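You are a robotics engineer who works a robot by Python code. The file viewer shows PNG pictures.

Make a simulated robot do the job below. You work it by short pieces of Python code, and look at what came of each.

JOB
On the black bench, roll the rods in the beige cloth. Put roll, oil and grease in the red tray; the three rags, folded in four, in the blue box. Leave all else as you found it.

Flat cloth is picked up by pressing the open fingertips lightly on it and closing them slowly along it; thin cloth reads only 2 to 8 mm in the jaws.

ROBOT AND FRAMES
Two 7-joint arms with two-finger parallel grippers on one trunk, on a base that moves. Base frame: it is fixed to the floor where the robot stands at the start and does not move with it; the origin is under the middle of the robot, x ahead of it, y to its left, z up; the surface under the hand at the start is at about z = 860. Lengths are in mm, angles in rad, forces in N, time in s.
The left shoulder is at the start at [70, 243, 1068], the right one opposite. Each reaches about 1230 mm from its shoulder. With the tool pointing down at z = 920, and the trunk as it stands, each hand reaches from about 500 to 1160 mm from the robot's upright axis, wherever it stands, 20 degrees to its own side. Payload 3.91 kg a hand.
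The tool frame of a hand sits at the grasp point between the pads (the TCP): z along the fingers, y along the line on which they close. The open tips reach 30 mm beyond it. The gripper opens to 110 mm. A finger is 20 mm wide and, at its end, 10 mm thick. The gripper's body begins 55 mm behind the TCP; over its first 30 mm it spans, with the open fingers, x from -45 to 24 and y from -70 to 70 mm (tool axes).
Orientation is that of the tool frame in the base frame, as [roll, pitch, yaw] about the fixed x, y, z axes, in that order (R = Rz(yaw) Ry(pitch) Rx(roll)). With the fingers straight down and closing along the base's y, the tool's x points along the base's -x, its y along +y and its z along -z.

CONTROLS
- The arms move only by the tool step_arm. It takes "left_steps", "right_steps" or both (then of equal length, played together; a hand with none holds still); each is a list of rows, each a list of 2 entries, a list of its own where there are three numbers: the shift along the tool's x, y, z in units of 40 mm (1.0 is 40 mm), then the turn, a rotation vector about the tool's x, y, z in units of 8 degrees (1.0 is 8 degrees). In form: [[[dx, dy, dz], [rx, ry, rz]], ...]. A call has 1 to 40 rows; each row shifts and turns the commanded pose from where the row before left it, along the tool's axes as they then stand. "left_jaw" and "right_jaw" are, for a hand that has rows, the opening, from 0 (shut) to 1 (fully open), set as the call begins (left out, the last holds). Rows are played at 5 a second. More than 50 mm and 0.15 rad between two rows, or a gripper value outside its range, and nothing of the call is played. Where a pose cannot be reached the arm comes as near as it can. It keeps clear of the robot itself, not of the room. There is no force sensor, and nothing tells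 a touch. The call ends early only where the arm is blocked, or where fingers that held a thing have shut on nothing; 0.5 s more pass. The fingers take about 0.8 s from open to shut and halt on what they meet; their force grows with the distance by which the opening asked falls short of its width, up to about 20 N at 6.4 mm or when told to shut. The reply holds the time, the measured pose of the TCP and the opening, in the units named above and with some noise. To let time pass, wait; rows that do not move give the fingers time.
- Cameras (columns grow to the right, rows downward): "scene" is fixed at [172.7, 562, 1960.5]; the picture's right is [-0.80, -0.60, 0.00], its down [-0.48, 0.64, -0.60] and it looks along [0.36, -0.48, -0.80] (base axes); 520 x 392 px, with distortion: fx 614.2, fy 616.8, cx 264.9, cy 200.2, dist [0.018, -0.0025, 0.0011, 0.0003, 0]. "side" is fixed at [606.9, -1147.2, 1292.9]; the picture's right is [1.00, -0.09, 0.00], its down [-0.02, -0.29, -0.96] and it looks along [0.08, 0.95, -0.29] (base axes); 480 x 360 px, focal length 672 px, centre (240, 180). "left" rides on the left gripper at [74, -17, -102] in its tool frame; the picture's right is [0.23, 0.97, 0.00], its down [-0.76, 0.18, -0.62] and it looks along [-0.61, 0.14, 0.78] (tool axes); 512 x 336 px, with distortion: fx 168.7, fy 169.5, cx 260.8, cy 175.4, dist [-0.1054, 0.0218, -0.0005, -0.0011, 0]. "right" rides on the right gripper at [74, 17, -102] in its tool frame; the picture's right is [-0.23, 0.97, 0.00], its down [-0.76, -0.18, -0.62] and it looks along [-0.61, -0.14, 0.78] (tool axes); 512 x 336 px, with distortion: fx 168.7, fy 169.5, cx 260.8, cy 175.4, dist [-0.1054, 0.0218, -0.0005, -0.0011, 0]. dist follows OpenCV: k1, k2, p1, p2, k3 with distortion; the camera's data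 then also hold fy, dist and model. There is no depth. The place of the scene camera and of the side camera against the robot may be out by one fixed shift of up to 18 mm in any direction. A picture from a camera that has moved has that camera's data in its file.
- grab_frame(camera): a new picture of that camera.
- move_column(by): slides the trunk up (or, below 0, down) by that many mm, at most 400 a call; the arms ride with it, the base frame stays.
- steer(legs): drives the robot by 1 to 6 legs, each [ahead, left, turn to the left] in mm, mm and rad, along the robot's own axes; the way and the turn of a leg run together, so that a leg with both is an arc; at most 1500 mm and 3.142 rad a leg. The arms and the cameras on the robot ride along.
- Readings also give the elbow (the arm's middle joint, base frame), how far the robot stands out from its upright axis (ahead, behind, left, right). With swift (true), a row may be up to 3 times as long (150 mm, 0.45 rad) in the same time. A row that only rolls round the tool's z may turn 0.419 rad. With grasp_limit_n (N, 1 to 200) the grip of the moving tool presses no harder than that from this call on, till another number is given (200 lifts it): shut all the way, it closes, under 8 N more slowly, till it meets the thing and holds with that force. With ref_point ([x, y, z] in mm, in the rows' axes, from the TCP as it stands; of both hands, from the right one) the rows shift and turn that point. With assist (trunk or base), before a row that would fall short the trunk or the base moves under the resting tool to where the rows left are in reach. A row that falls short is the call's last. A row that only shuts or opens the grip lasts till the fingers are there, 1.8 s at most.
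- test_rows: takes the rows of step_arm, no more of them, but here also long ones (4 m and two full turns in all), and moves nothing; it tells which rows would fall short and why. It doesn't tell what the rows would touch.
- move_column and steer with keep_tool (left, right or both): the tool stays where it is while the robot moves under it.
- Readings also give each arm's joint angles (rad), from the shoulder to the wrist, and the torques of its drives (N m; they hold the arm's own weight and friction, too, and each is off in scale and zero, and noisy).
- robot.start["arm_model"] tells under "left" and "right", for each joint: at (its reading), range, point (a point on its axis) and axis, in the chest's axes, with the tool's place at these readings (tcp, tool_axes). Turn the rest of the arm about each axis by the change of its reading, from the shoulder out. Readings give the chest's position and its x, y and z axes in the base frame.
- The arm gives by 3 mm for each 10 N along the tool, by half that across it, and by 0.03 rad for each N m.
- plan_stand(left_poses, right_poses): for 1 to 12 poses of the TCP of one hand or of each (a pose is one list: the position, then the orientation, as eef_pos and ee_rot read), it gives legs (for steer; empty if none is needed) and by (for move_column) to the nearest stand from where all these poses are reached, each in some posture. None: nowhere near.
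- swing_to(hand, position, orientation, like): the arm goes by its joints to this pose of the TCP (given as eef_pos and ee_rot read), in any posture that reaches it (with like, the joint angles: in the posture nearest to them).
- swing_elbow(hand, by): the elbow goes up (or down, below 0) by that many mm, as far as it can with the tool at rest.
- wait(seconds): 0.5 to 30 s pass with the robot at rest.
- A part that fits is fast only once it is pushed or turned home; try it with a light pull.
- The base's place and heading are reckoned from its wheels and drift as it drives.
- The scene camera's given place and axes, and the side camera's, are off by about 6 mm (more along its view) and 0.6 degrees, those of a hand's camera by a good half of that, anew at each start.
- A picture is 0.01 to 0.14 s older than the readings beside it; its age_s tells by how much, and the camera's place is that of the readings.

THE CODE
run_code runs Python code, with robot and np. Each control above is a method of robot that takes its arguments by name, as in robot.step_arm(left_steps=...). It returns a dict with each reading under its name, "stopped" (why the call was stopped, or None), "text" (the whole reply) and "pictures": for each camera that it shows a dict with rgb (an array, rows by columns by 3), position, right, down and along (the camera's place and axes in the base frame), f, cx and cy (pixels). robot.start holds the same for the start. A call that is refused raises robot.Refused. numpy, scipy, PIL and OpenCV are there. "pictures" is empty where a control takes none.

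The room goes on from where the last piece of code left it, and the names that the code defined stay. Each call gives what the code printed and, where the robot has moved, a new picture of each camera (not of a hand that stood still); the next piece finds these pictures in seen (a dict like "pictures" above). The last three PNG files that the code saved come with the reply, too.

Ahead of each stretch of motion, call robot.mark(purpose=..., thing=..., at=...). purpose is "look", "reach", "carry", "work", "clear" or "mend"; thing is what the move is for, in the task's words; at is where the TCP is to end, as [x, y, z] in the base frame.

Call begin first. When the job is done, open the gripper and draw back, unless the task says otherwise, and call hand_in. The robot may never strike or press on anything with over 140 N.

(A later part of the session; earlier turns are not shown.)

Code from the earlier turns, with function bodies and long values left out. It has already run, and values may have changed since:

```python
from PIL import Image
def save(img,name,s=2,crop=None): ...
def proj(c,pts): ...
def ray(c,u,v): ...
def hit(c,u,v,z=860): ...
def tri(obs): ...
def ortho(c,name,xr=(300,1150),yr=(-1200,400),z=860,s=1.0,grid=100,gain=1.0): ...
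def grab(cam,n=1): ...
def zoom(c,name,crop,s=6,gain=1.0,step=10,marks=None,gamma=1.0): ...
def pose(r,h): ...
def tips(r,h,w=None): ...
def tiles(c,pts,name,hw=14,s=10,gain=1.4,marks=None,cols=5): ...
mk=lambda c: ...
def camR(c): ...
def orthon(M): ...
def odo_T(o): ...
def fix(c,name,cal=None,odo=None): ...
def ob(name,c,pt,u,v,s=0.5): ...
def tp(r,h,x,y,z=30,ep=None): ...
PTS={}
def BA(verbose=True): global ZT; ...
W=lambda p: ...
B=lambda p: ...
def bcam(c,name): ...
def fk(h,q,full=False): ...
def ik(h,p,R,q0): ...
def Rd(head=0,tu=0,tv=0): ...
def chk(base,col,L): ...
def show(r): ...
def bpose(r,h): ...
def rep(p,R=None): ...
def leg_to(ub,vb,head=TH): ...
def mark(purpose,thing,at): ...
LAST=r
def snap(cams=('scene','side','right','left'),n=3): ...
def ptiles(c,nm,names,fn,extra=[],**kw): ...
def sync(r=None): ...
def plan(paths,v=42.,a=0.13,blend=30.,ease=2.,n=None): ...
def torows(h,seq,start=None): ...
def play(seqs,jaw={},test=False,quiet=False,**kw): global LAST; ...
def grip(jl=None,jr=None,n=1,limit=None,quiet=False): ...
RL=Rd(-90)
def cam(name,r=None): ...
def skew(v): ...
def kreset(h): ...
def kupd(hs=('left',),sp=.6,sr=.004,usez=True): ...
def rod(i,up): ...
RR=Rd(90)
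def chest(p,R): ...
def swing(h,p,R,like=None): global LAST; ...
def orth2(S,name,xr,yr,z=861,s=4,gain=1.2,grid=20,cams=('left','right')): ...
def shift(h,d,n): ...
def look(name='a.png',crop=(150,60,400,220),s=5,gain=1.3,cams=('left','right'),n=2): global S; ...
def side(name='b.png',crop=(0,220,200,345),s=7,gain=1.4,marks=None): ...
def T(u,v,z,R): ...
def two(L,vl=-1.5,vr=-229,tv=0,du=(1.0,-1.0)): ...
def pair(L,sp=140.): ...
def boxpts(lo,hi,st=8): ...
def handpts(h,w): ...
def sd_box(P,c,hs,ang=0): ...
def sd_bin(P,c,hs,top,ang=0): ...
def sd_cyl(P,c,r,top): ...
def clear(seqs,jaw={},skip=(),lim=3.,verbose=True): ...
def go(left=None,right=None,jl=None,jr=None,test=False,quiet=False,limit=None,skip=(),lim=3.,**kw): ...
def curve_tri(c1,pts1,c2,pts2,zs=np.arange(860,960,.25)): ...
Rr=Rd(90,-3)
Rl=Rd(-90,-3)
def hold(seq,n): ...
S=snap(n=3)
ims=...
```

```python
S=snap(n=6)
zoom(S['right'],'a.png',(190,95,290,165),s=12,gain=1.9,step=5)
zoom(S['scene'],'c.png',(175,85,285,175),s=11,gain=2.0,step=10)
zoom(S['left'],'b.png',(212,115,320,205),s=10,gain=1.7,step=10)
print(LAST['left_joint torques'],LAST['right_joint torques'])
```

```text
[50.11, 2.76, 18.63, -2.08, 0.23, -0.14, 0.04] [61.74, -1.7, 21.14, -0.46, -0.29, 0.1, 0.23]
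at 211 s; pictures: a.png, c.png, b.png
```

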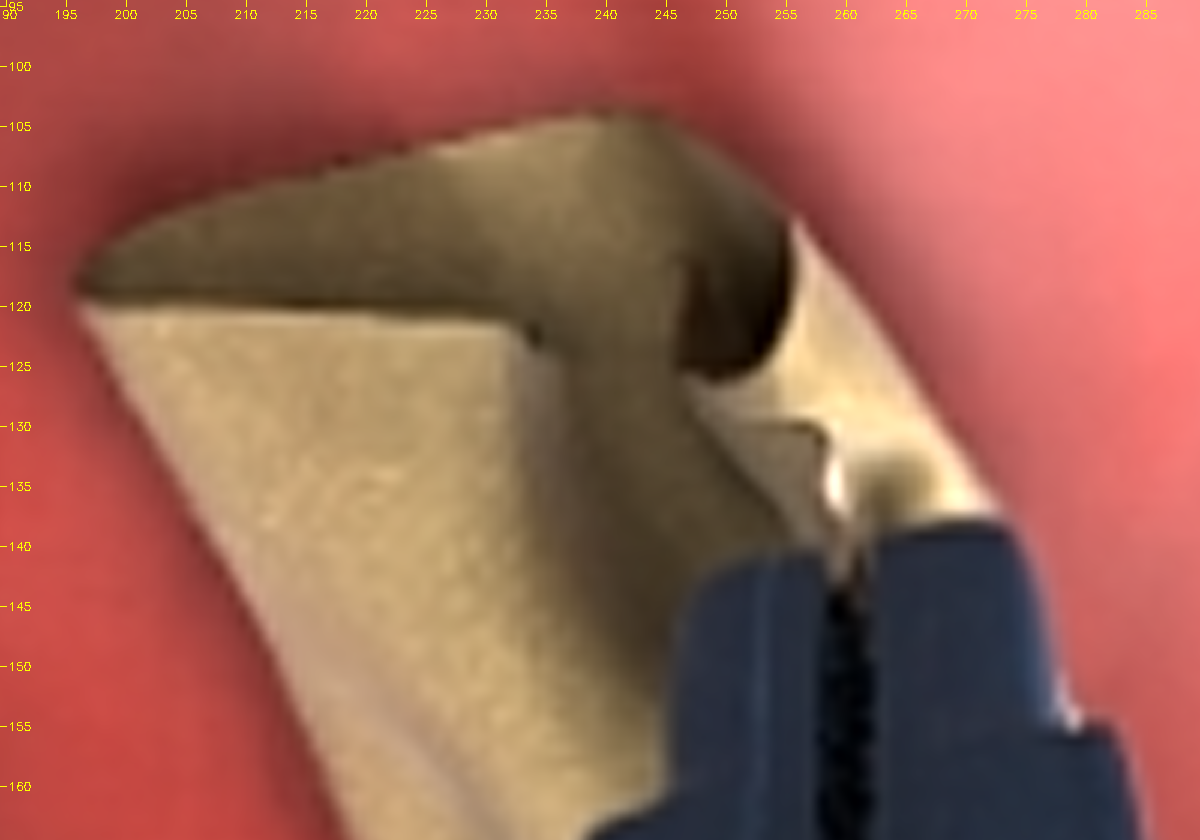

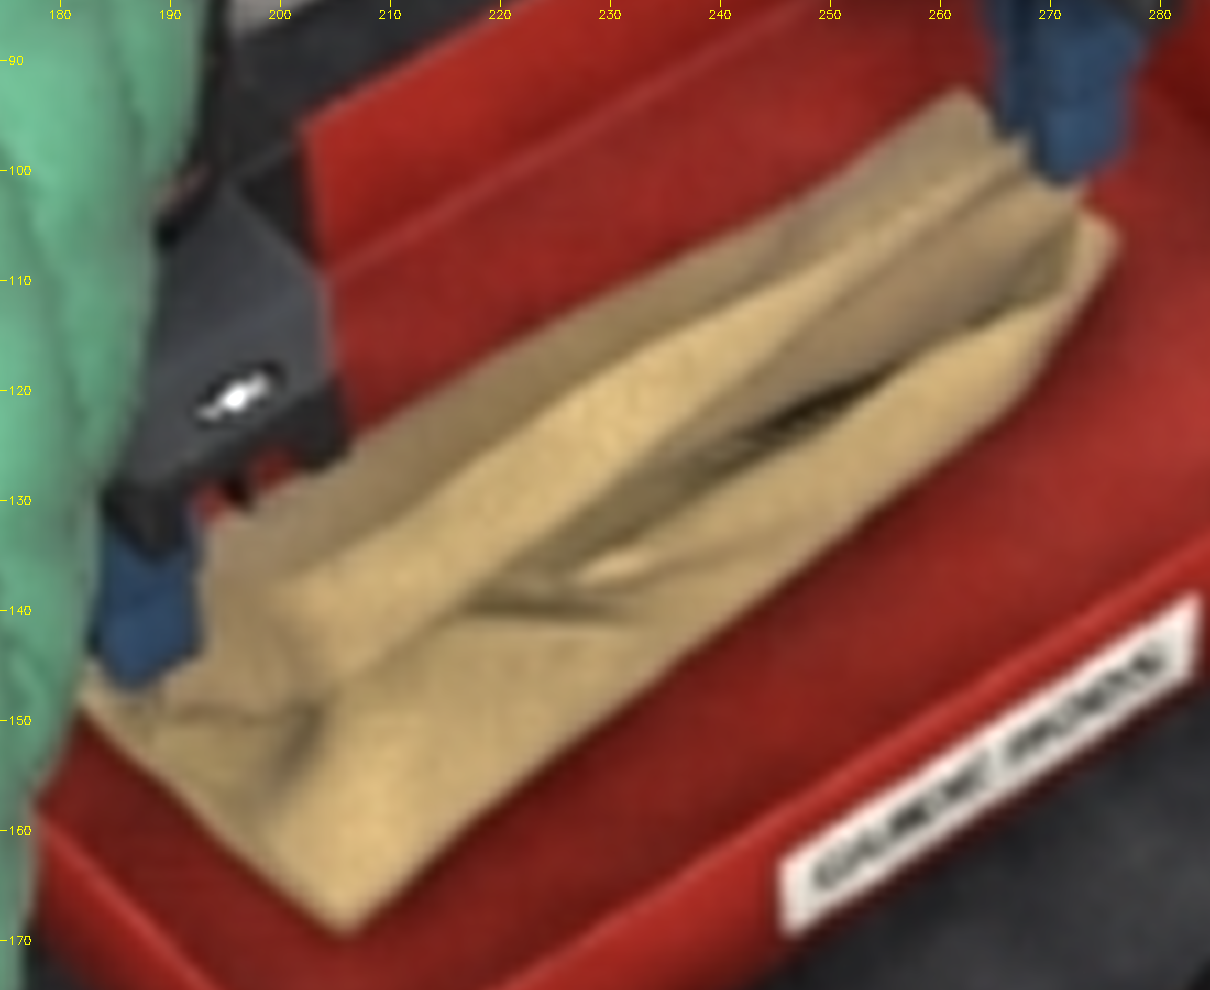

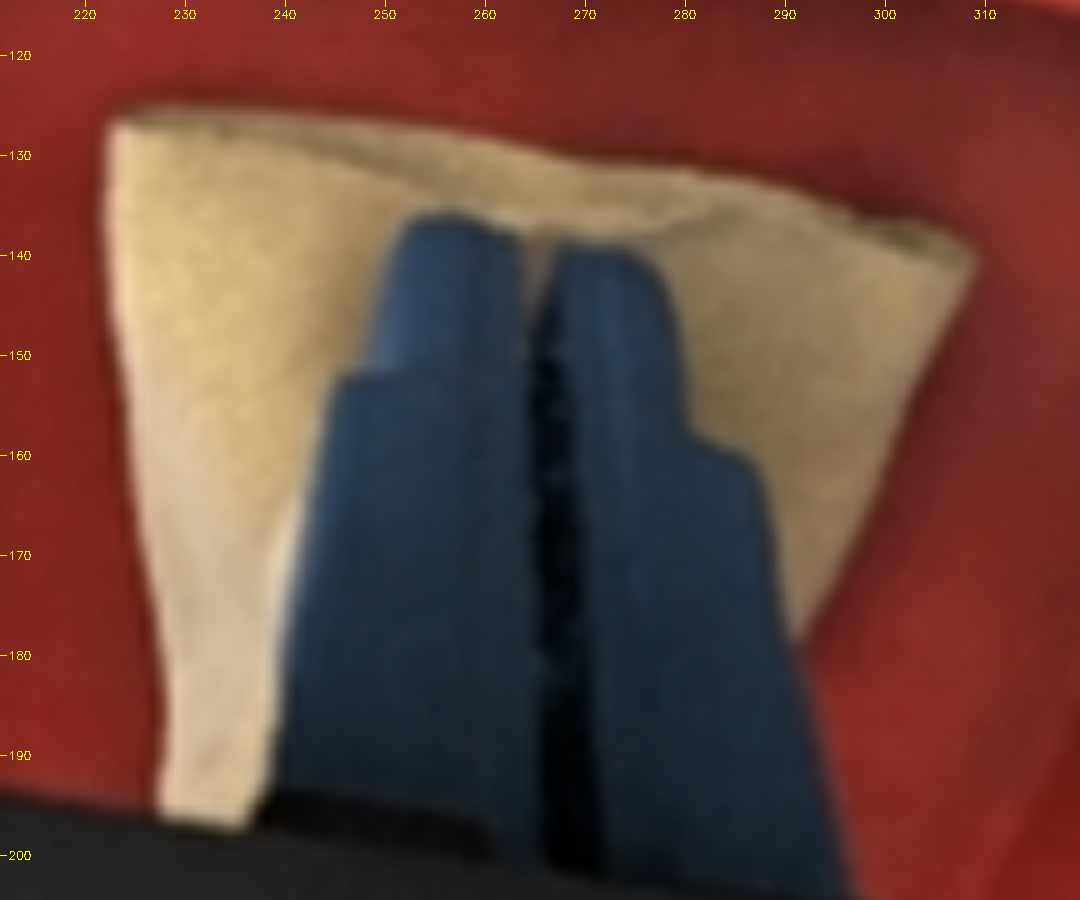

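```python
mark('mend','beige cloth',(885,146,995))
go(left=[T(885,146,965,RL)],right=[T(882,-85,965,RR)],v=8,ease=1.5)
def three(n=2,cl=(190,90,360,210),cr=(160,80,330,200),cc=(165,55,305,185),cs=(275,160,405,290)):
    global S
    S=snap(n=n)
    ims=[zoom(S['left'],None,cl,s=6,gain=1.5,step=10),zoom(S['right'],None,cr,s=6,gain=1.7,step=10)]
    Image.fromarray(np.vstack(ims)).save('a.png')
    zoom(S['scene'],'c.png',cc,s=8,gain=1.8,step=10)
    zoom(S['side'],'b.png',cs,s=7,gain=1.7)
three()
```

```text
clearance {}
t=212.5 left at [885.2 146.1 995.2] err [0.2 0.1 0.2] rot [-0.1  0.2 -0.2] w=1.8
t=212.5 right at [881.6 -85.7 995.4] err [-0.4 -0.7  0.4] rot [ 0.1 -0.1 -0.2] w=1.8
at 214 s; pictures: scene, right, left, side, a.png, c.png, b.png
```

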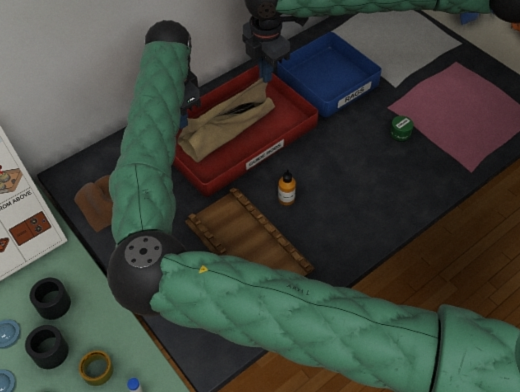

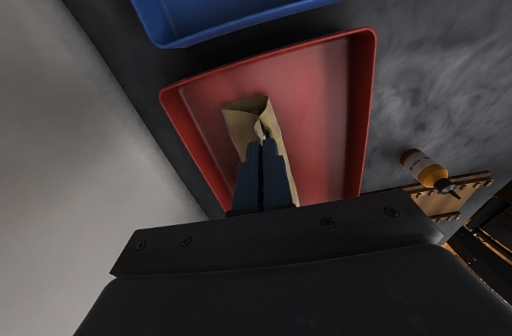

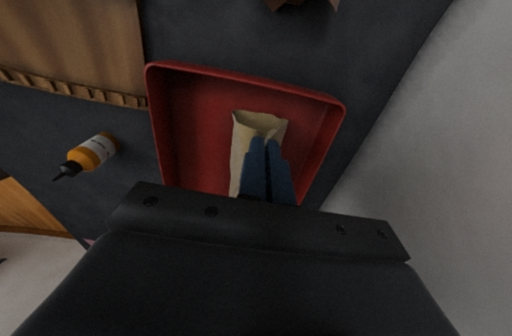

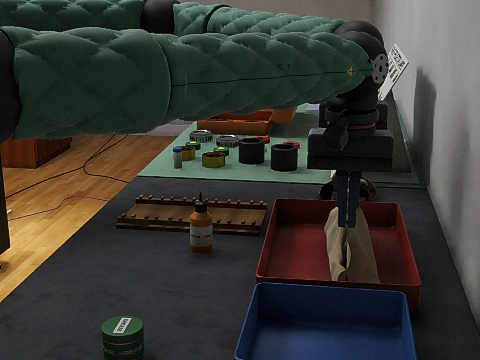

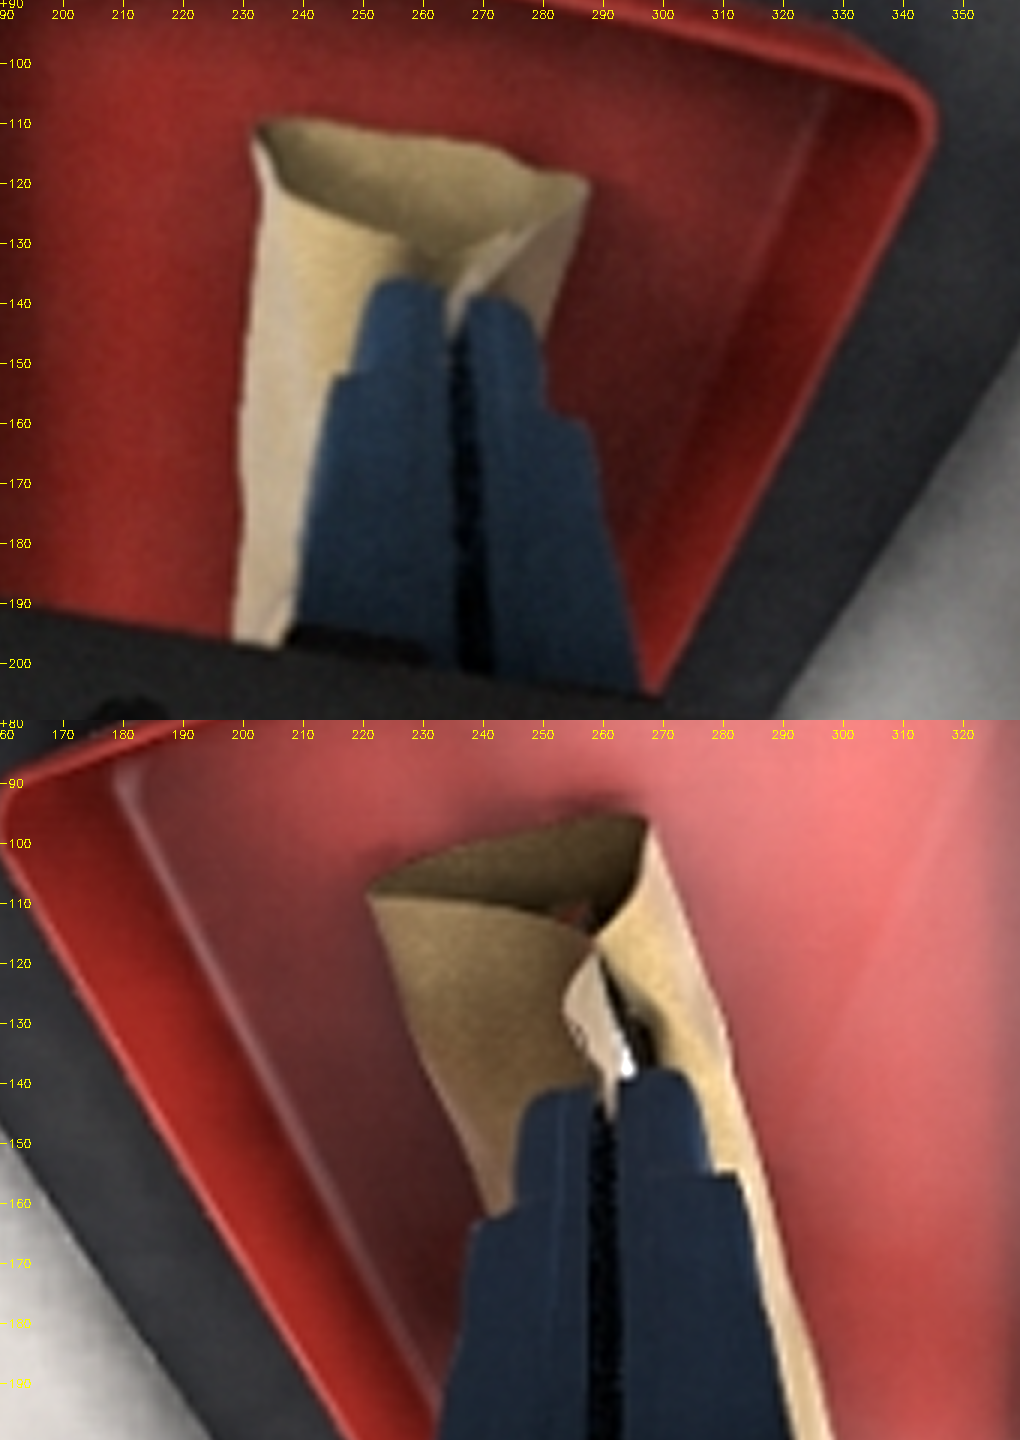

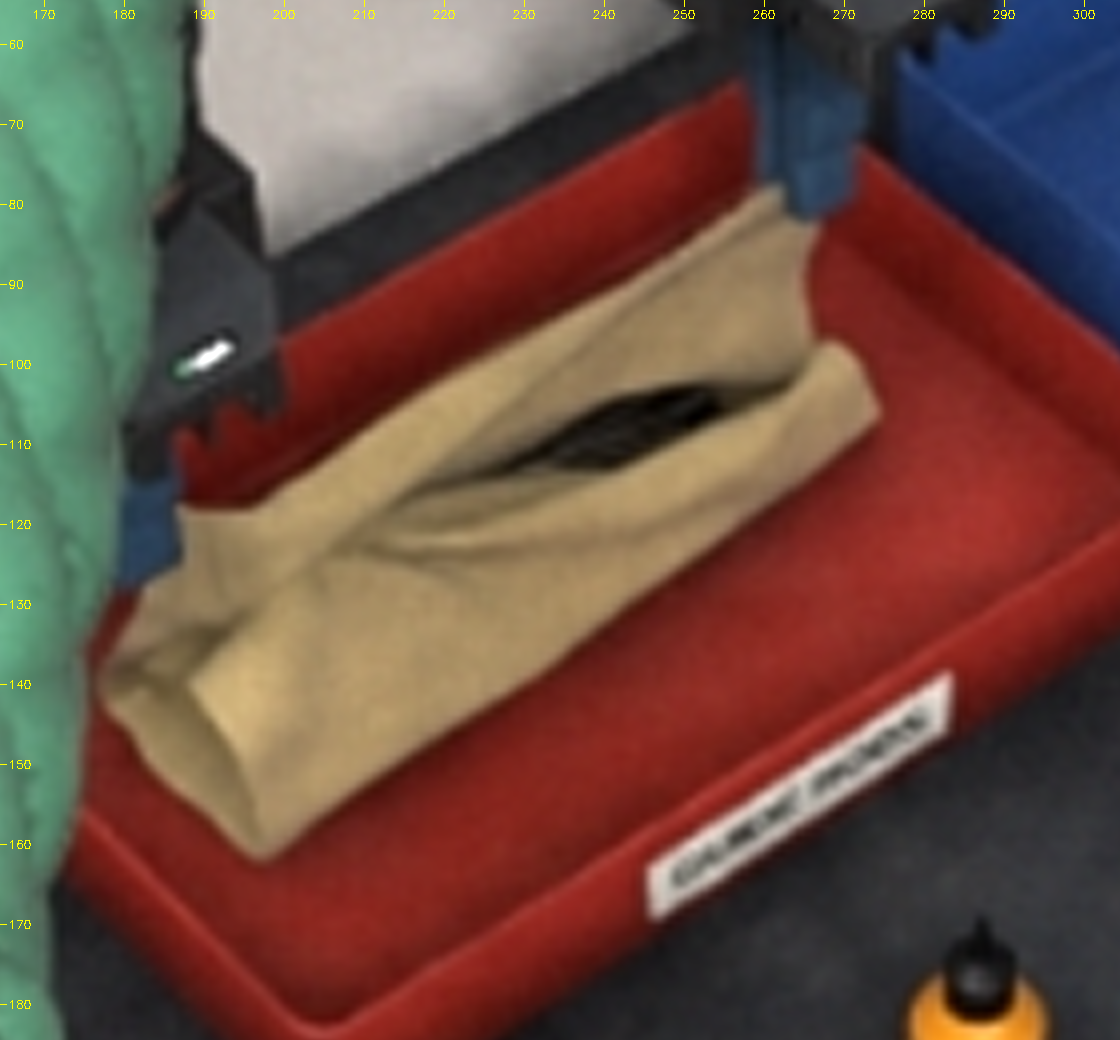

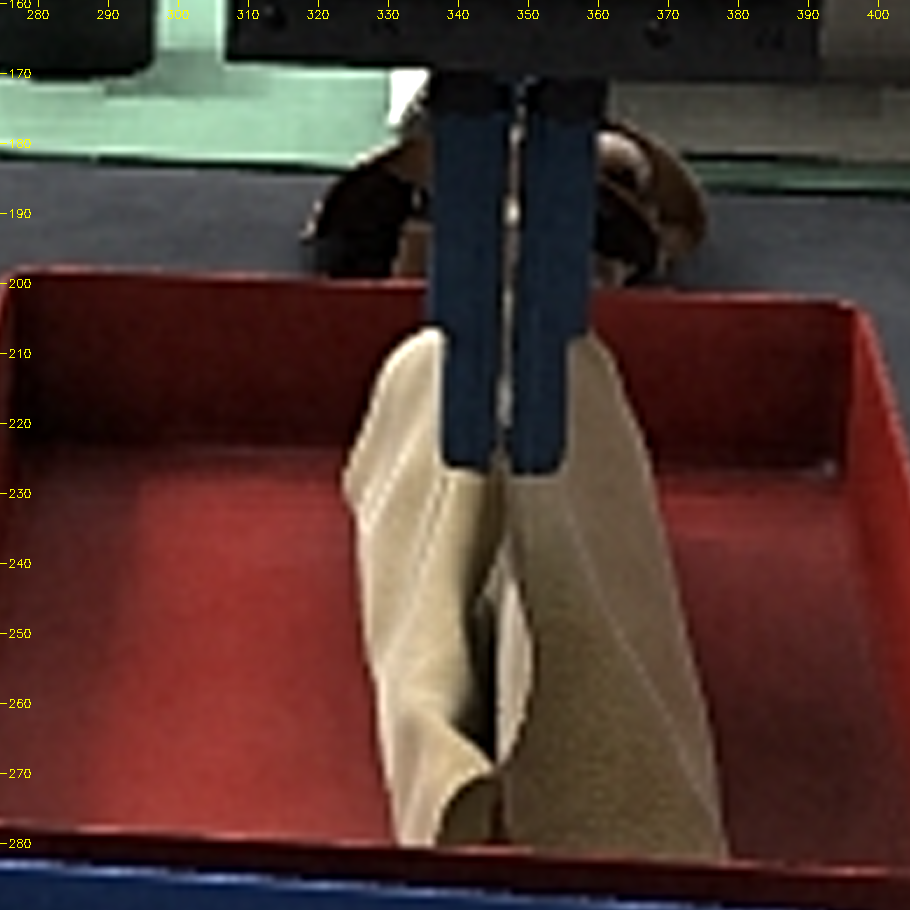

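```python
mark('mend','beige cloth',(893,143,1022))
go(left=[T(893,143,992,RL)],right=[T(893,-90,992,RR)],v=6,ease=1.5)
three(cc=(160,40,300,175),cs=(290,150,410,290))
```

```text
clearance {}
t=216.2 left at [ 893.7  142.5 1021.1] err [ 0.7 -0.5 -0.9] rot [-0.1  0.3 -0.2] w=1.8
t=216.2 right at [ 892.3  -90.4 1022.5] err [-0.7 -0.4  0.5] rot [ 0.1 -0.2 -0.2] w=1.8
at 218 s; pictures: scene, right, left, side, a.png, c.png, b.png
```

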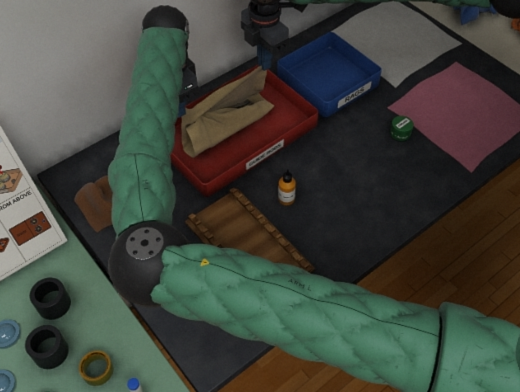

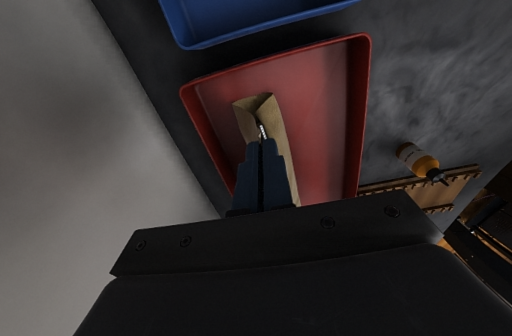

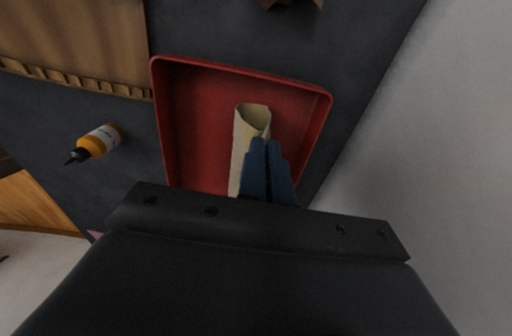

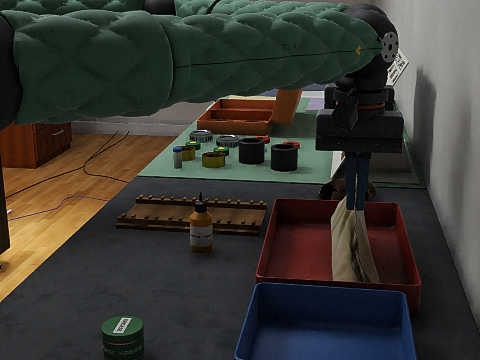

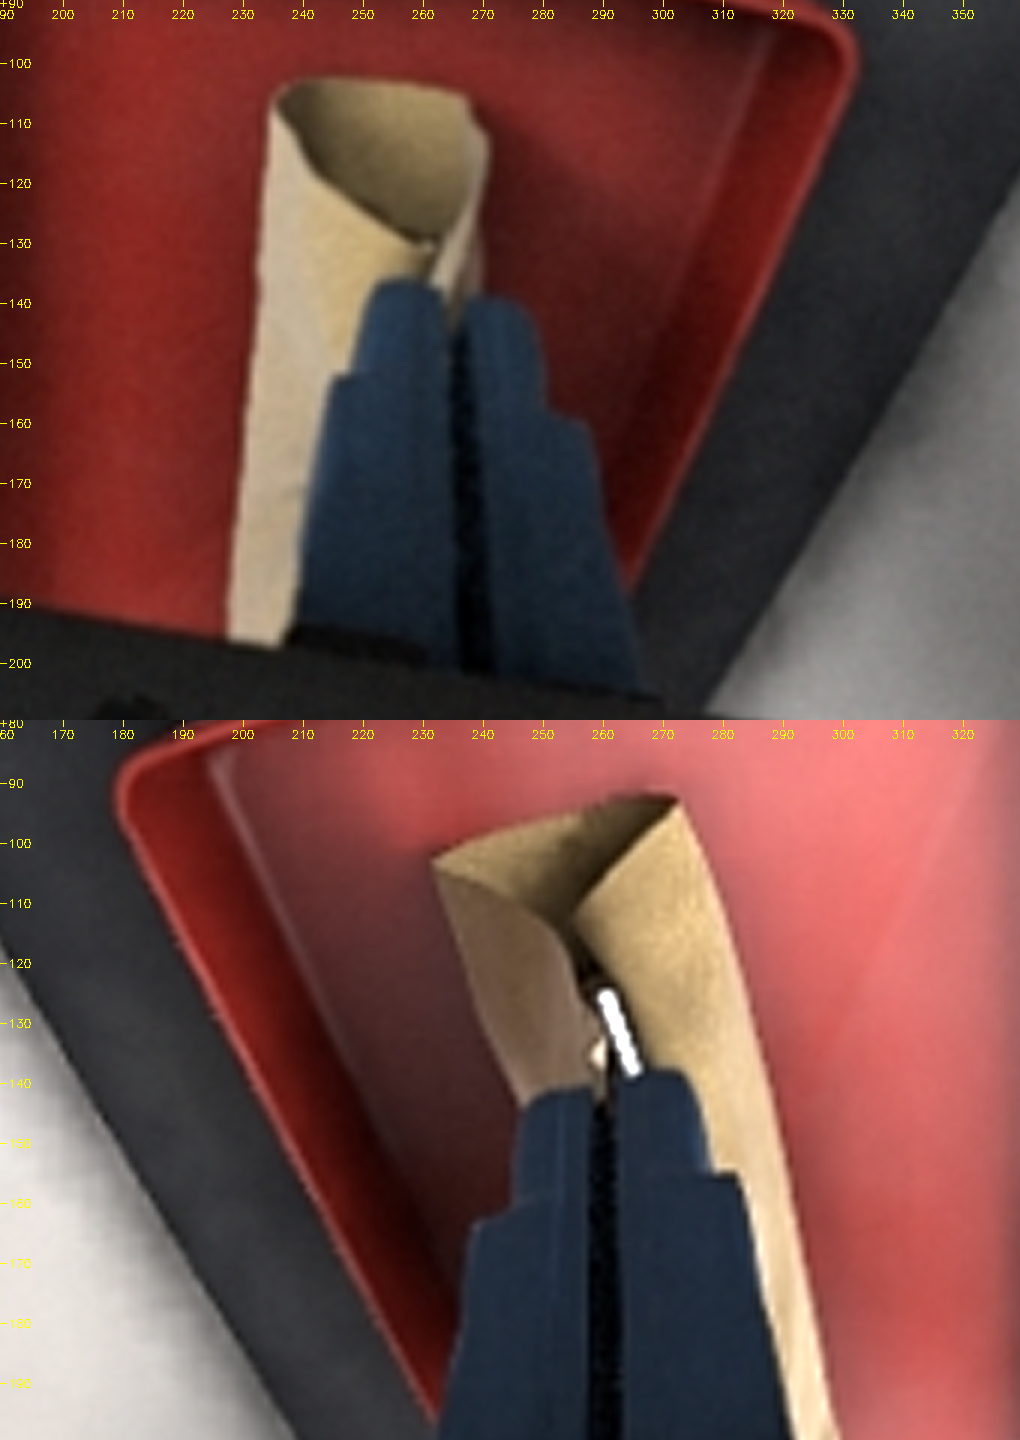

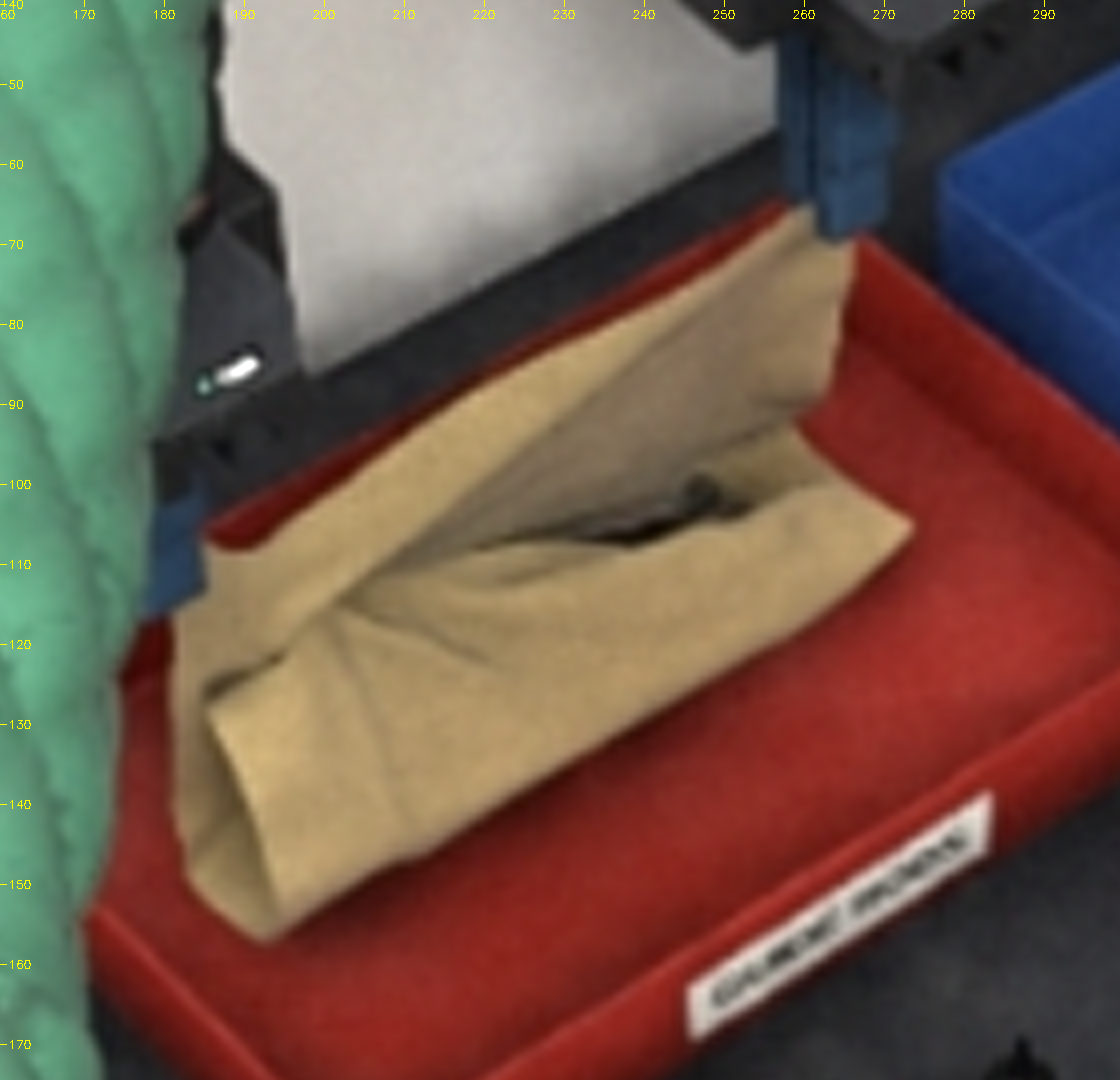

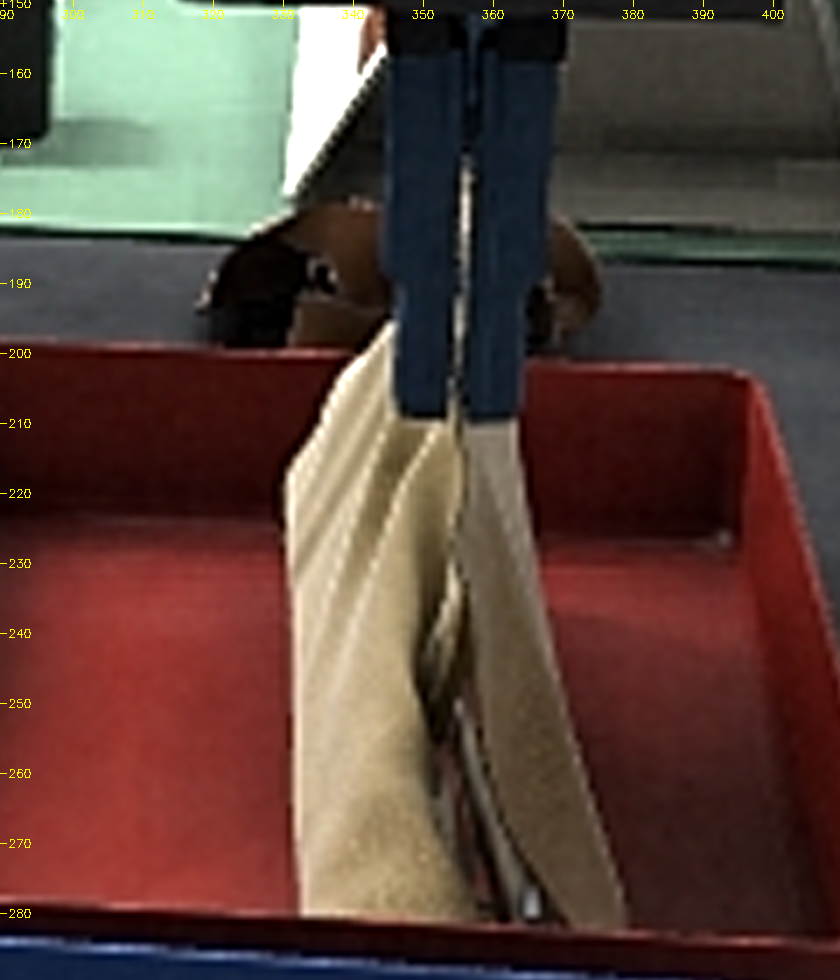

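```python
print(list(PTS.keys())[:80] if hasattr(PTS,'keys') else len(PTS))
c0=dict(robot.start['pictures']['scene']);c0['epoch']=0
try:
    ortho(bcam(c0,'scene'),'a.png',xr=(380,800),yr=(-330,100),z=861,s=2.4,grid=20,gain=1.4)
except Exception as e: print(e)
cs=bcam(S['side'],'side');cr=bcam(S['right'],'right');cl=bcam(S['left'],'left');cc=bcam(S['scene'],'scene')
for z in (940,950,960,970,980): print(z,hit(cc,202,114.5,z))
print('rod end',tri([(cr,260.3,125),(cs,366,279),(cc,247.5,101)]))
```

```text
['gFL', 'gFR', 'gNL', 'gNR', 'oil', 'rR0', 'rR1', 'rR2', 'rR3', 'rR4', 'rR5', 't_bFL', 't_bFR', 't_bNL', 't_bNR', 't_pFL', 't_pFR', 't_pNL', 't_wNR', 'rL4', 'rL5', 't_pNR', 't_wNL', 'rL0', 'rL1', 'rL2', 'rL3']
940 [899.6  83.6 940. ]
950 [891.2  88.6 950. ]
960 [882.8  93.5 960. ]
970 [874.4  98.5 970. ]
980 [866.  103.4 980. ]
rod end (array([910.8, -62.8, 875.9]), [10.180009498612444, 3.1518641232045255, 8.740158678459267])
at 218 s; pictures: a.png
```

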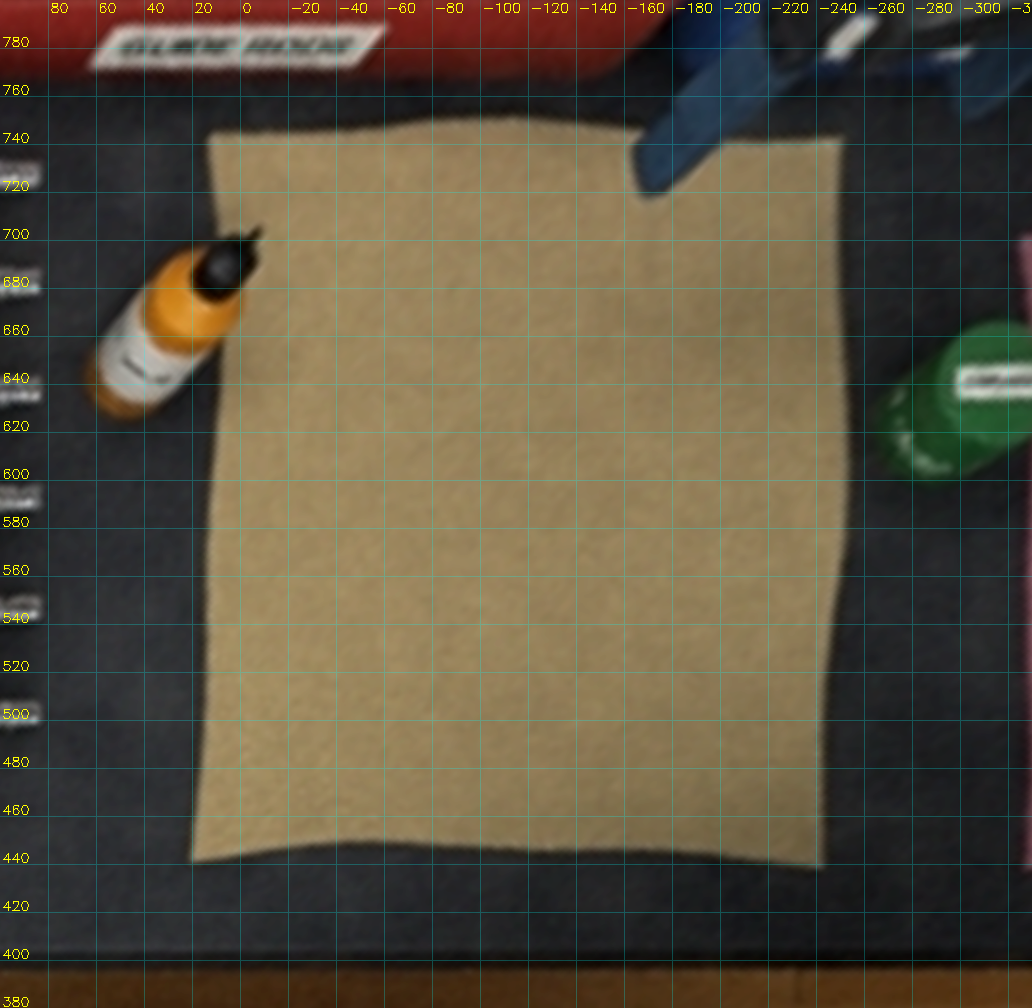

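```python
S=snap(n=5)
zoom(S['right'],'a.png',(222,84,292,148),s=15,gain=1.9,step=5)
zoom(S['scene'],'c.png',(175,60,282,165),s=11,gain=2.0,step=5)
zoom(S['left'],'b.png',(222,95,282,150),s=15,gain=1.7,step=5)
```

```text
at 221 s; pictures: a.png, c.png, b.png
```

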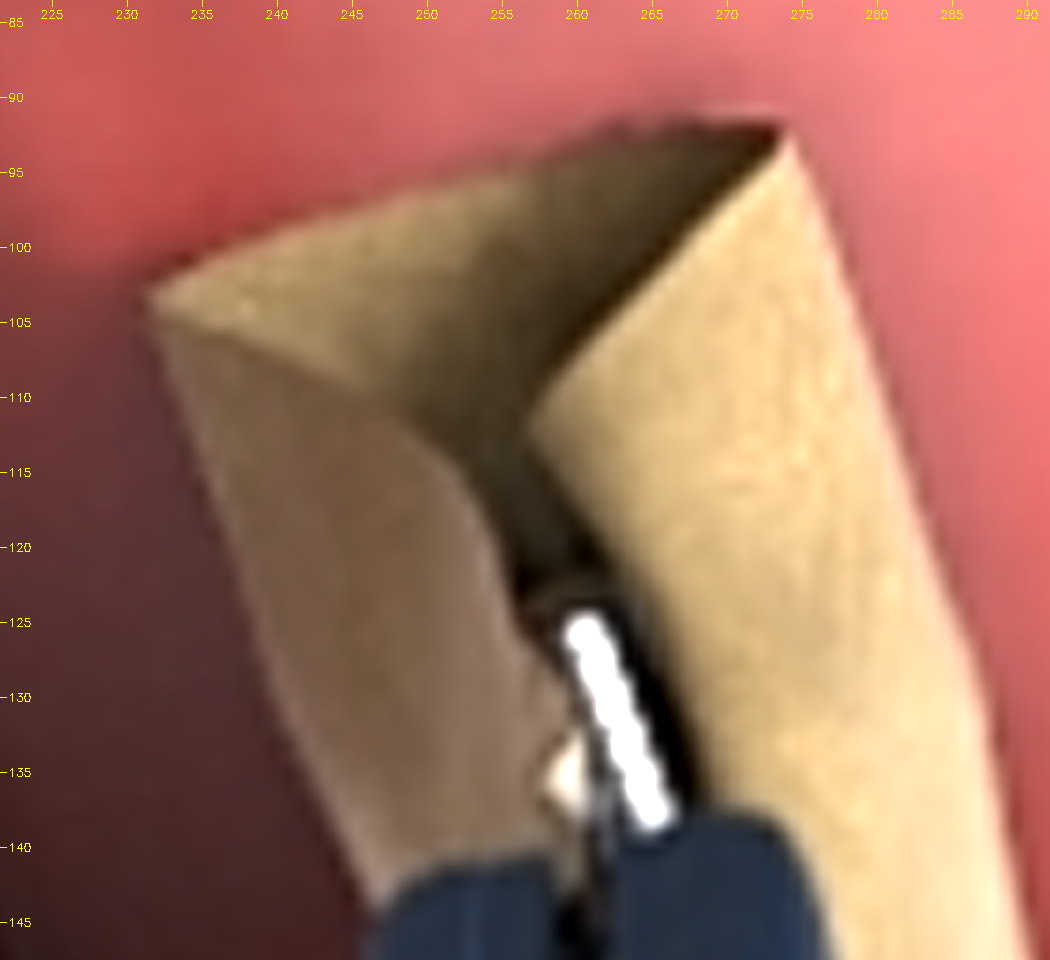

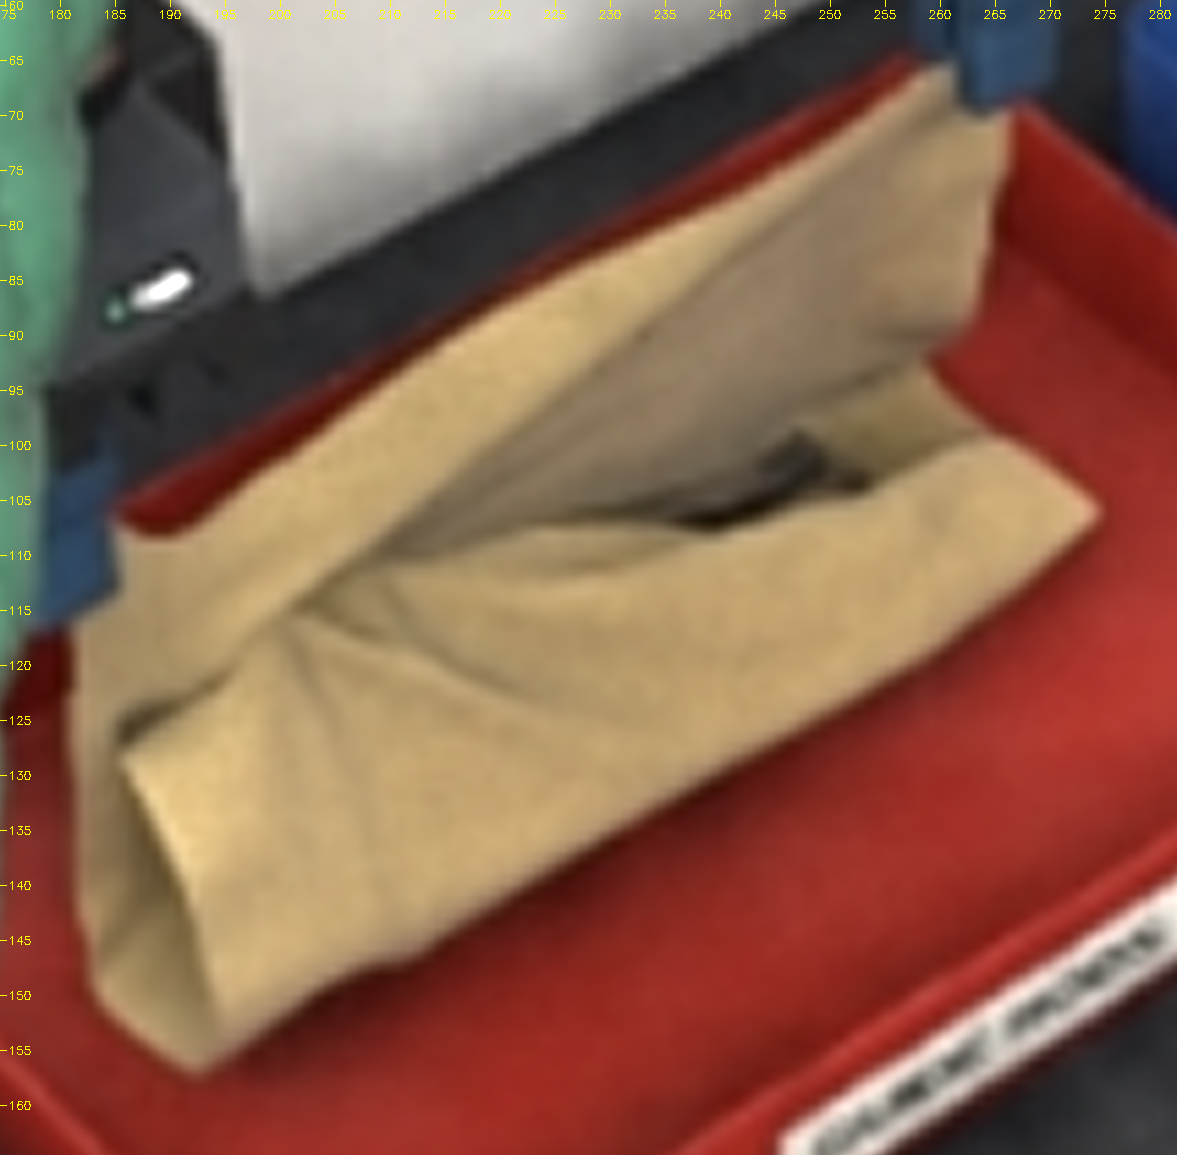

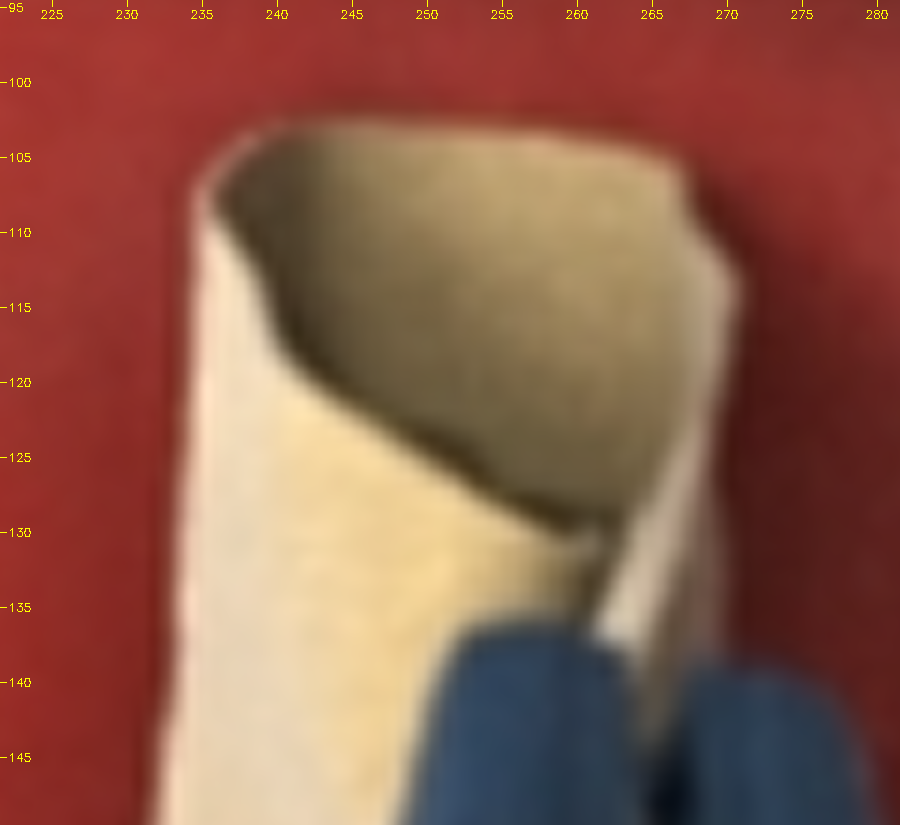

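```python
cs=bcam(S['side'],'side');cr=bcam(S['right'],'right');cl=bcam(S['left'],'left');cc=bcam(S['scene'],'scene')
print('R front',tri([(cr,231.5,103.5),(cc,259,92.5)]))
print('R rear',tri([(cr,274,92),(cc,274.5,106)]))
print('R A corner',tri([(cr,256.7,111.8),(cc,264.5,99)]))
print('L A corner',tri([(cl,261,130.5),(cc,185.7,128.5)]))
print('L rear bottom',tri([(cl,237,104),(cc,193,157.5)]))
print('L front bottom',tri([(cl,266,104.5),(cc,183.5,150)]))
print('rod',tri([(cr,260.3,124),(cs,366,279)]),tri([(cr,260.3,124),(cc,249,100)]))
```

```text
R front (array([ 933.2, -105.7,  869. ]), [1.2693531085450758, 1.2693531085451766])
R rear (array([ 871.6, -106.4,  869.3]), [0.35613383029797435, 0.3561338302981497])
R A corner (array([897.5, -91.7, 883.9]), [3.744963349792847, 3.744963349792905])
L A corner (array([893.7, 132.9, 932.4]), [0.2635111844336939, 0.26351118443375715])
L rear bottom (array([856.7, 142.8, 875.9]), [2.650608543702685, 2.6506085437025595])
L front bottom (array([897.8, 145.3, 864. ]), [0.24378458198695355, 0.24378458198683195])
rod (array([906.9, -67.3, 875.2]), [6.249530448182011, 6.249530448181926]) (array([906.6, -65.1, 883.4]), [8.395072979714321, 8.39507297971417])
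at 221 s; pictures: none, as the robot has not moved
```

```python
Rr=Rd(90,0,-25)
mark('mend','beige cloth',(960,-93,950))
go(left=[T(898,138,994,RL),T(903,130,996,RL)],right=[T(940,-86,970,Rd(90,0,-10)),T(960,-80,922,Rr)],v=11,blend=25,ease=1.5)
three(n=3,cr=(215,85,385,205),cc=(165,50,295,170),cs=(300,170,420,290))
```

```text
clearance {('right', 'tray'): (12.8, 11)}
t=223.7 left at [ 903.7  130.3 1025.3] err [ 0.7  0.3 -0.7] rot [-0.1  0.2 -0.2] w=1.8
t=223.7 right at [959.5 -93.3 949.3] err [-0.5 -0.6  0.1] rot [ 0.1 -0.  -0.2] w=1.8
at 224 s; pictures: scene, right, left, side, a.png, c.png, b.png
```

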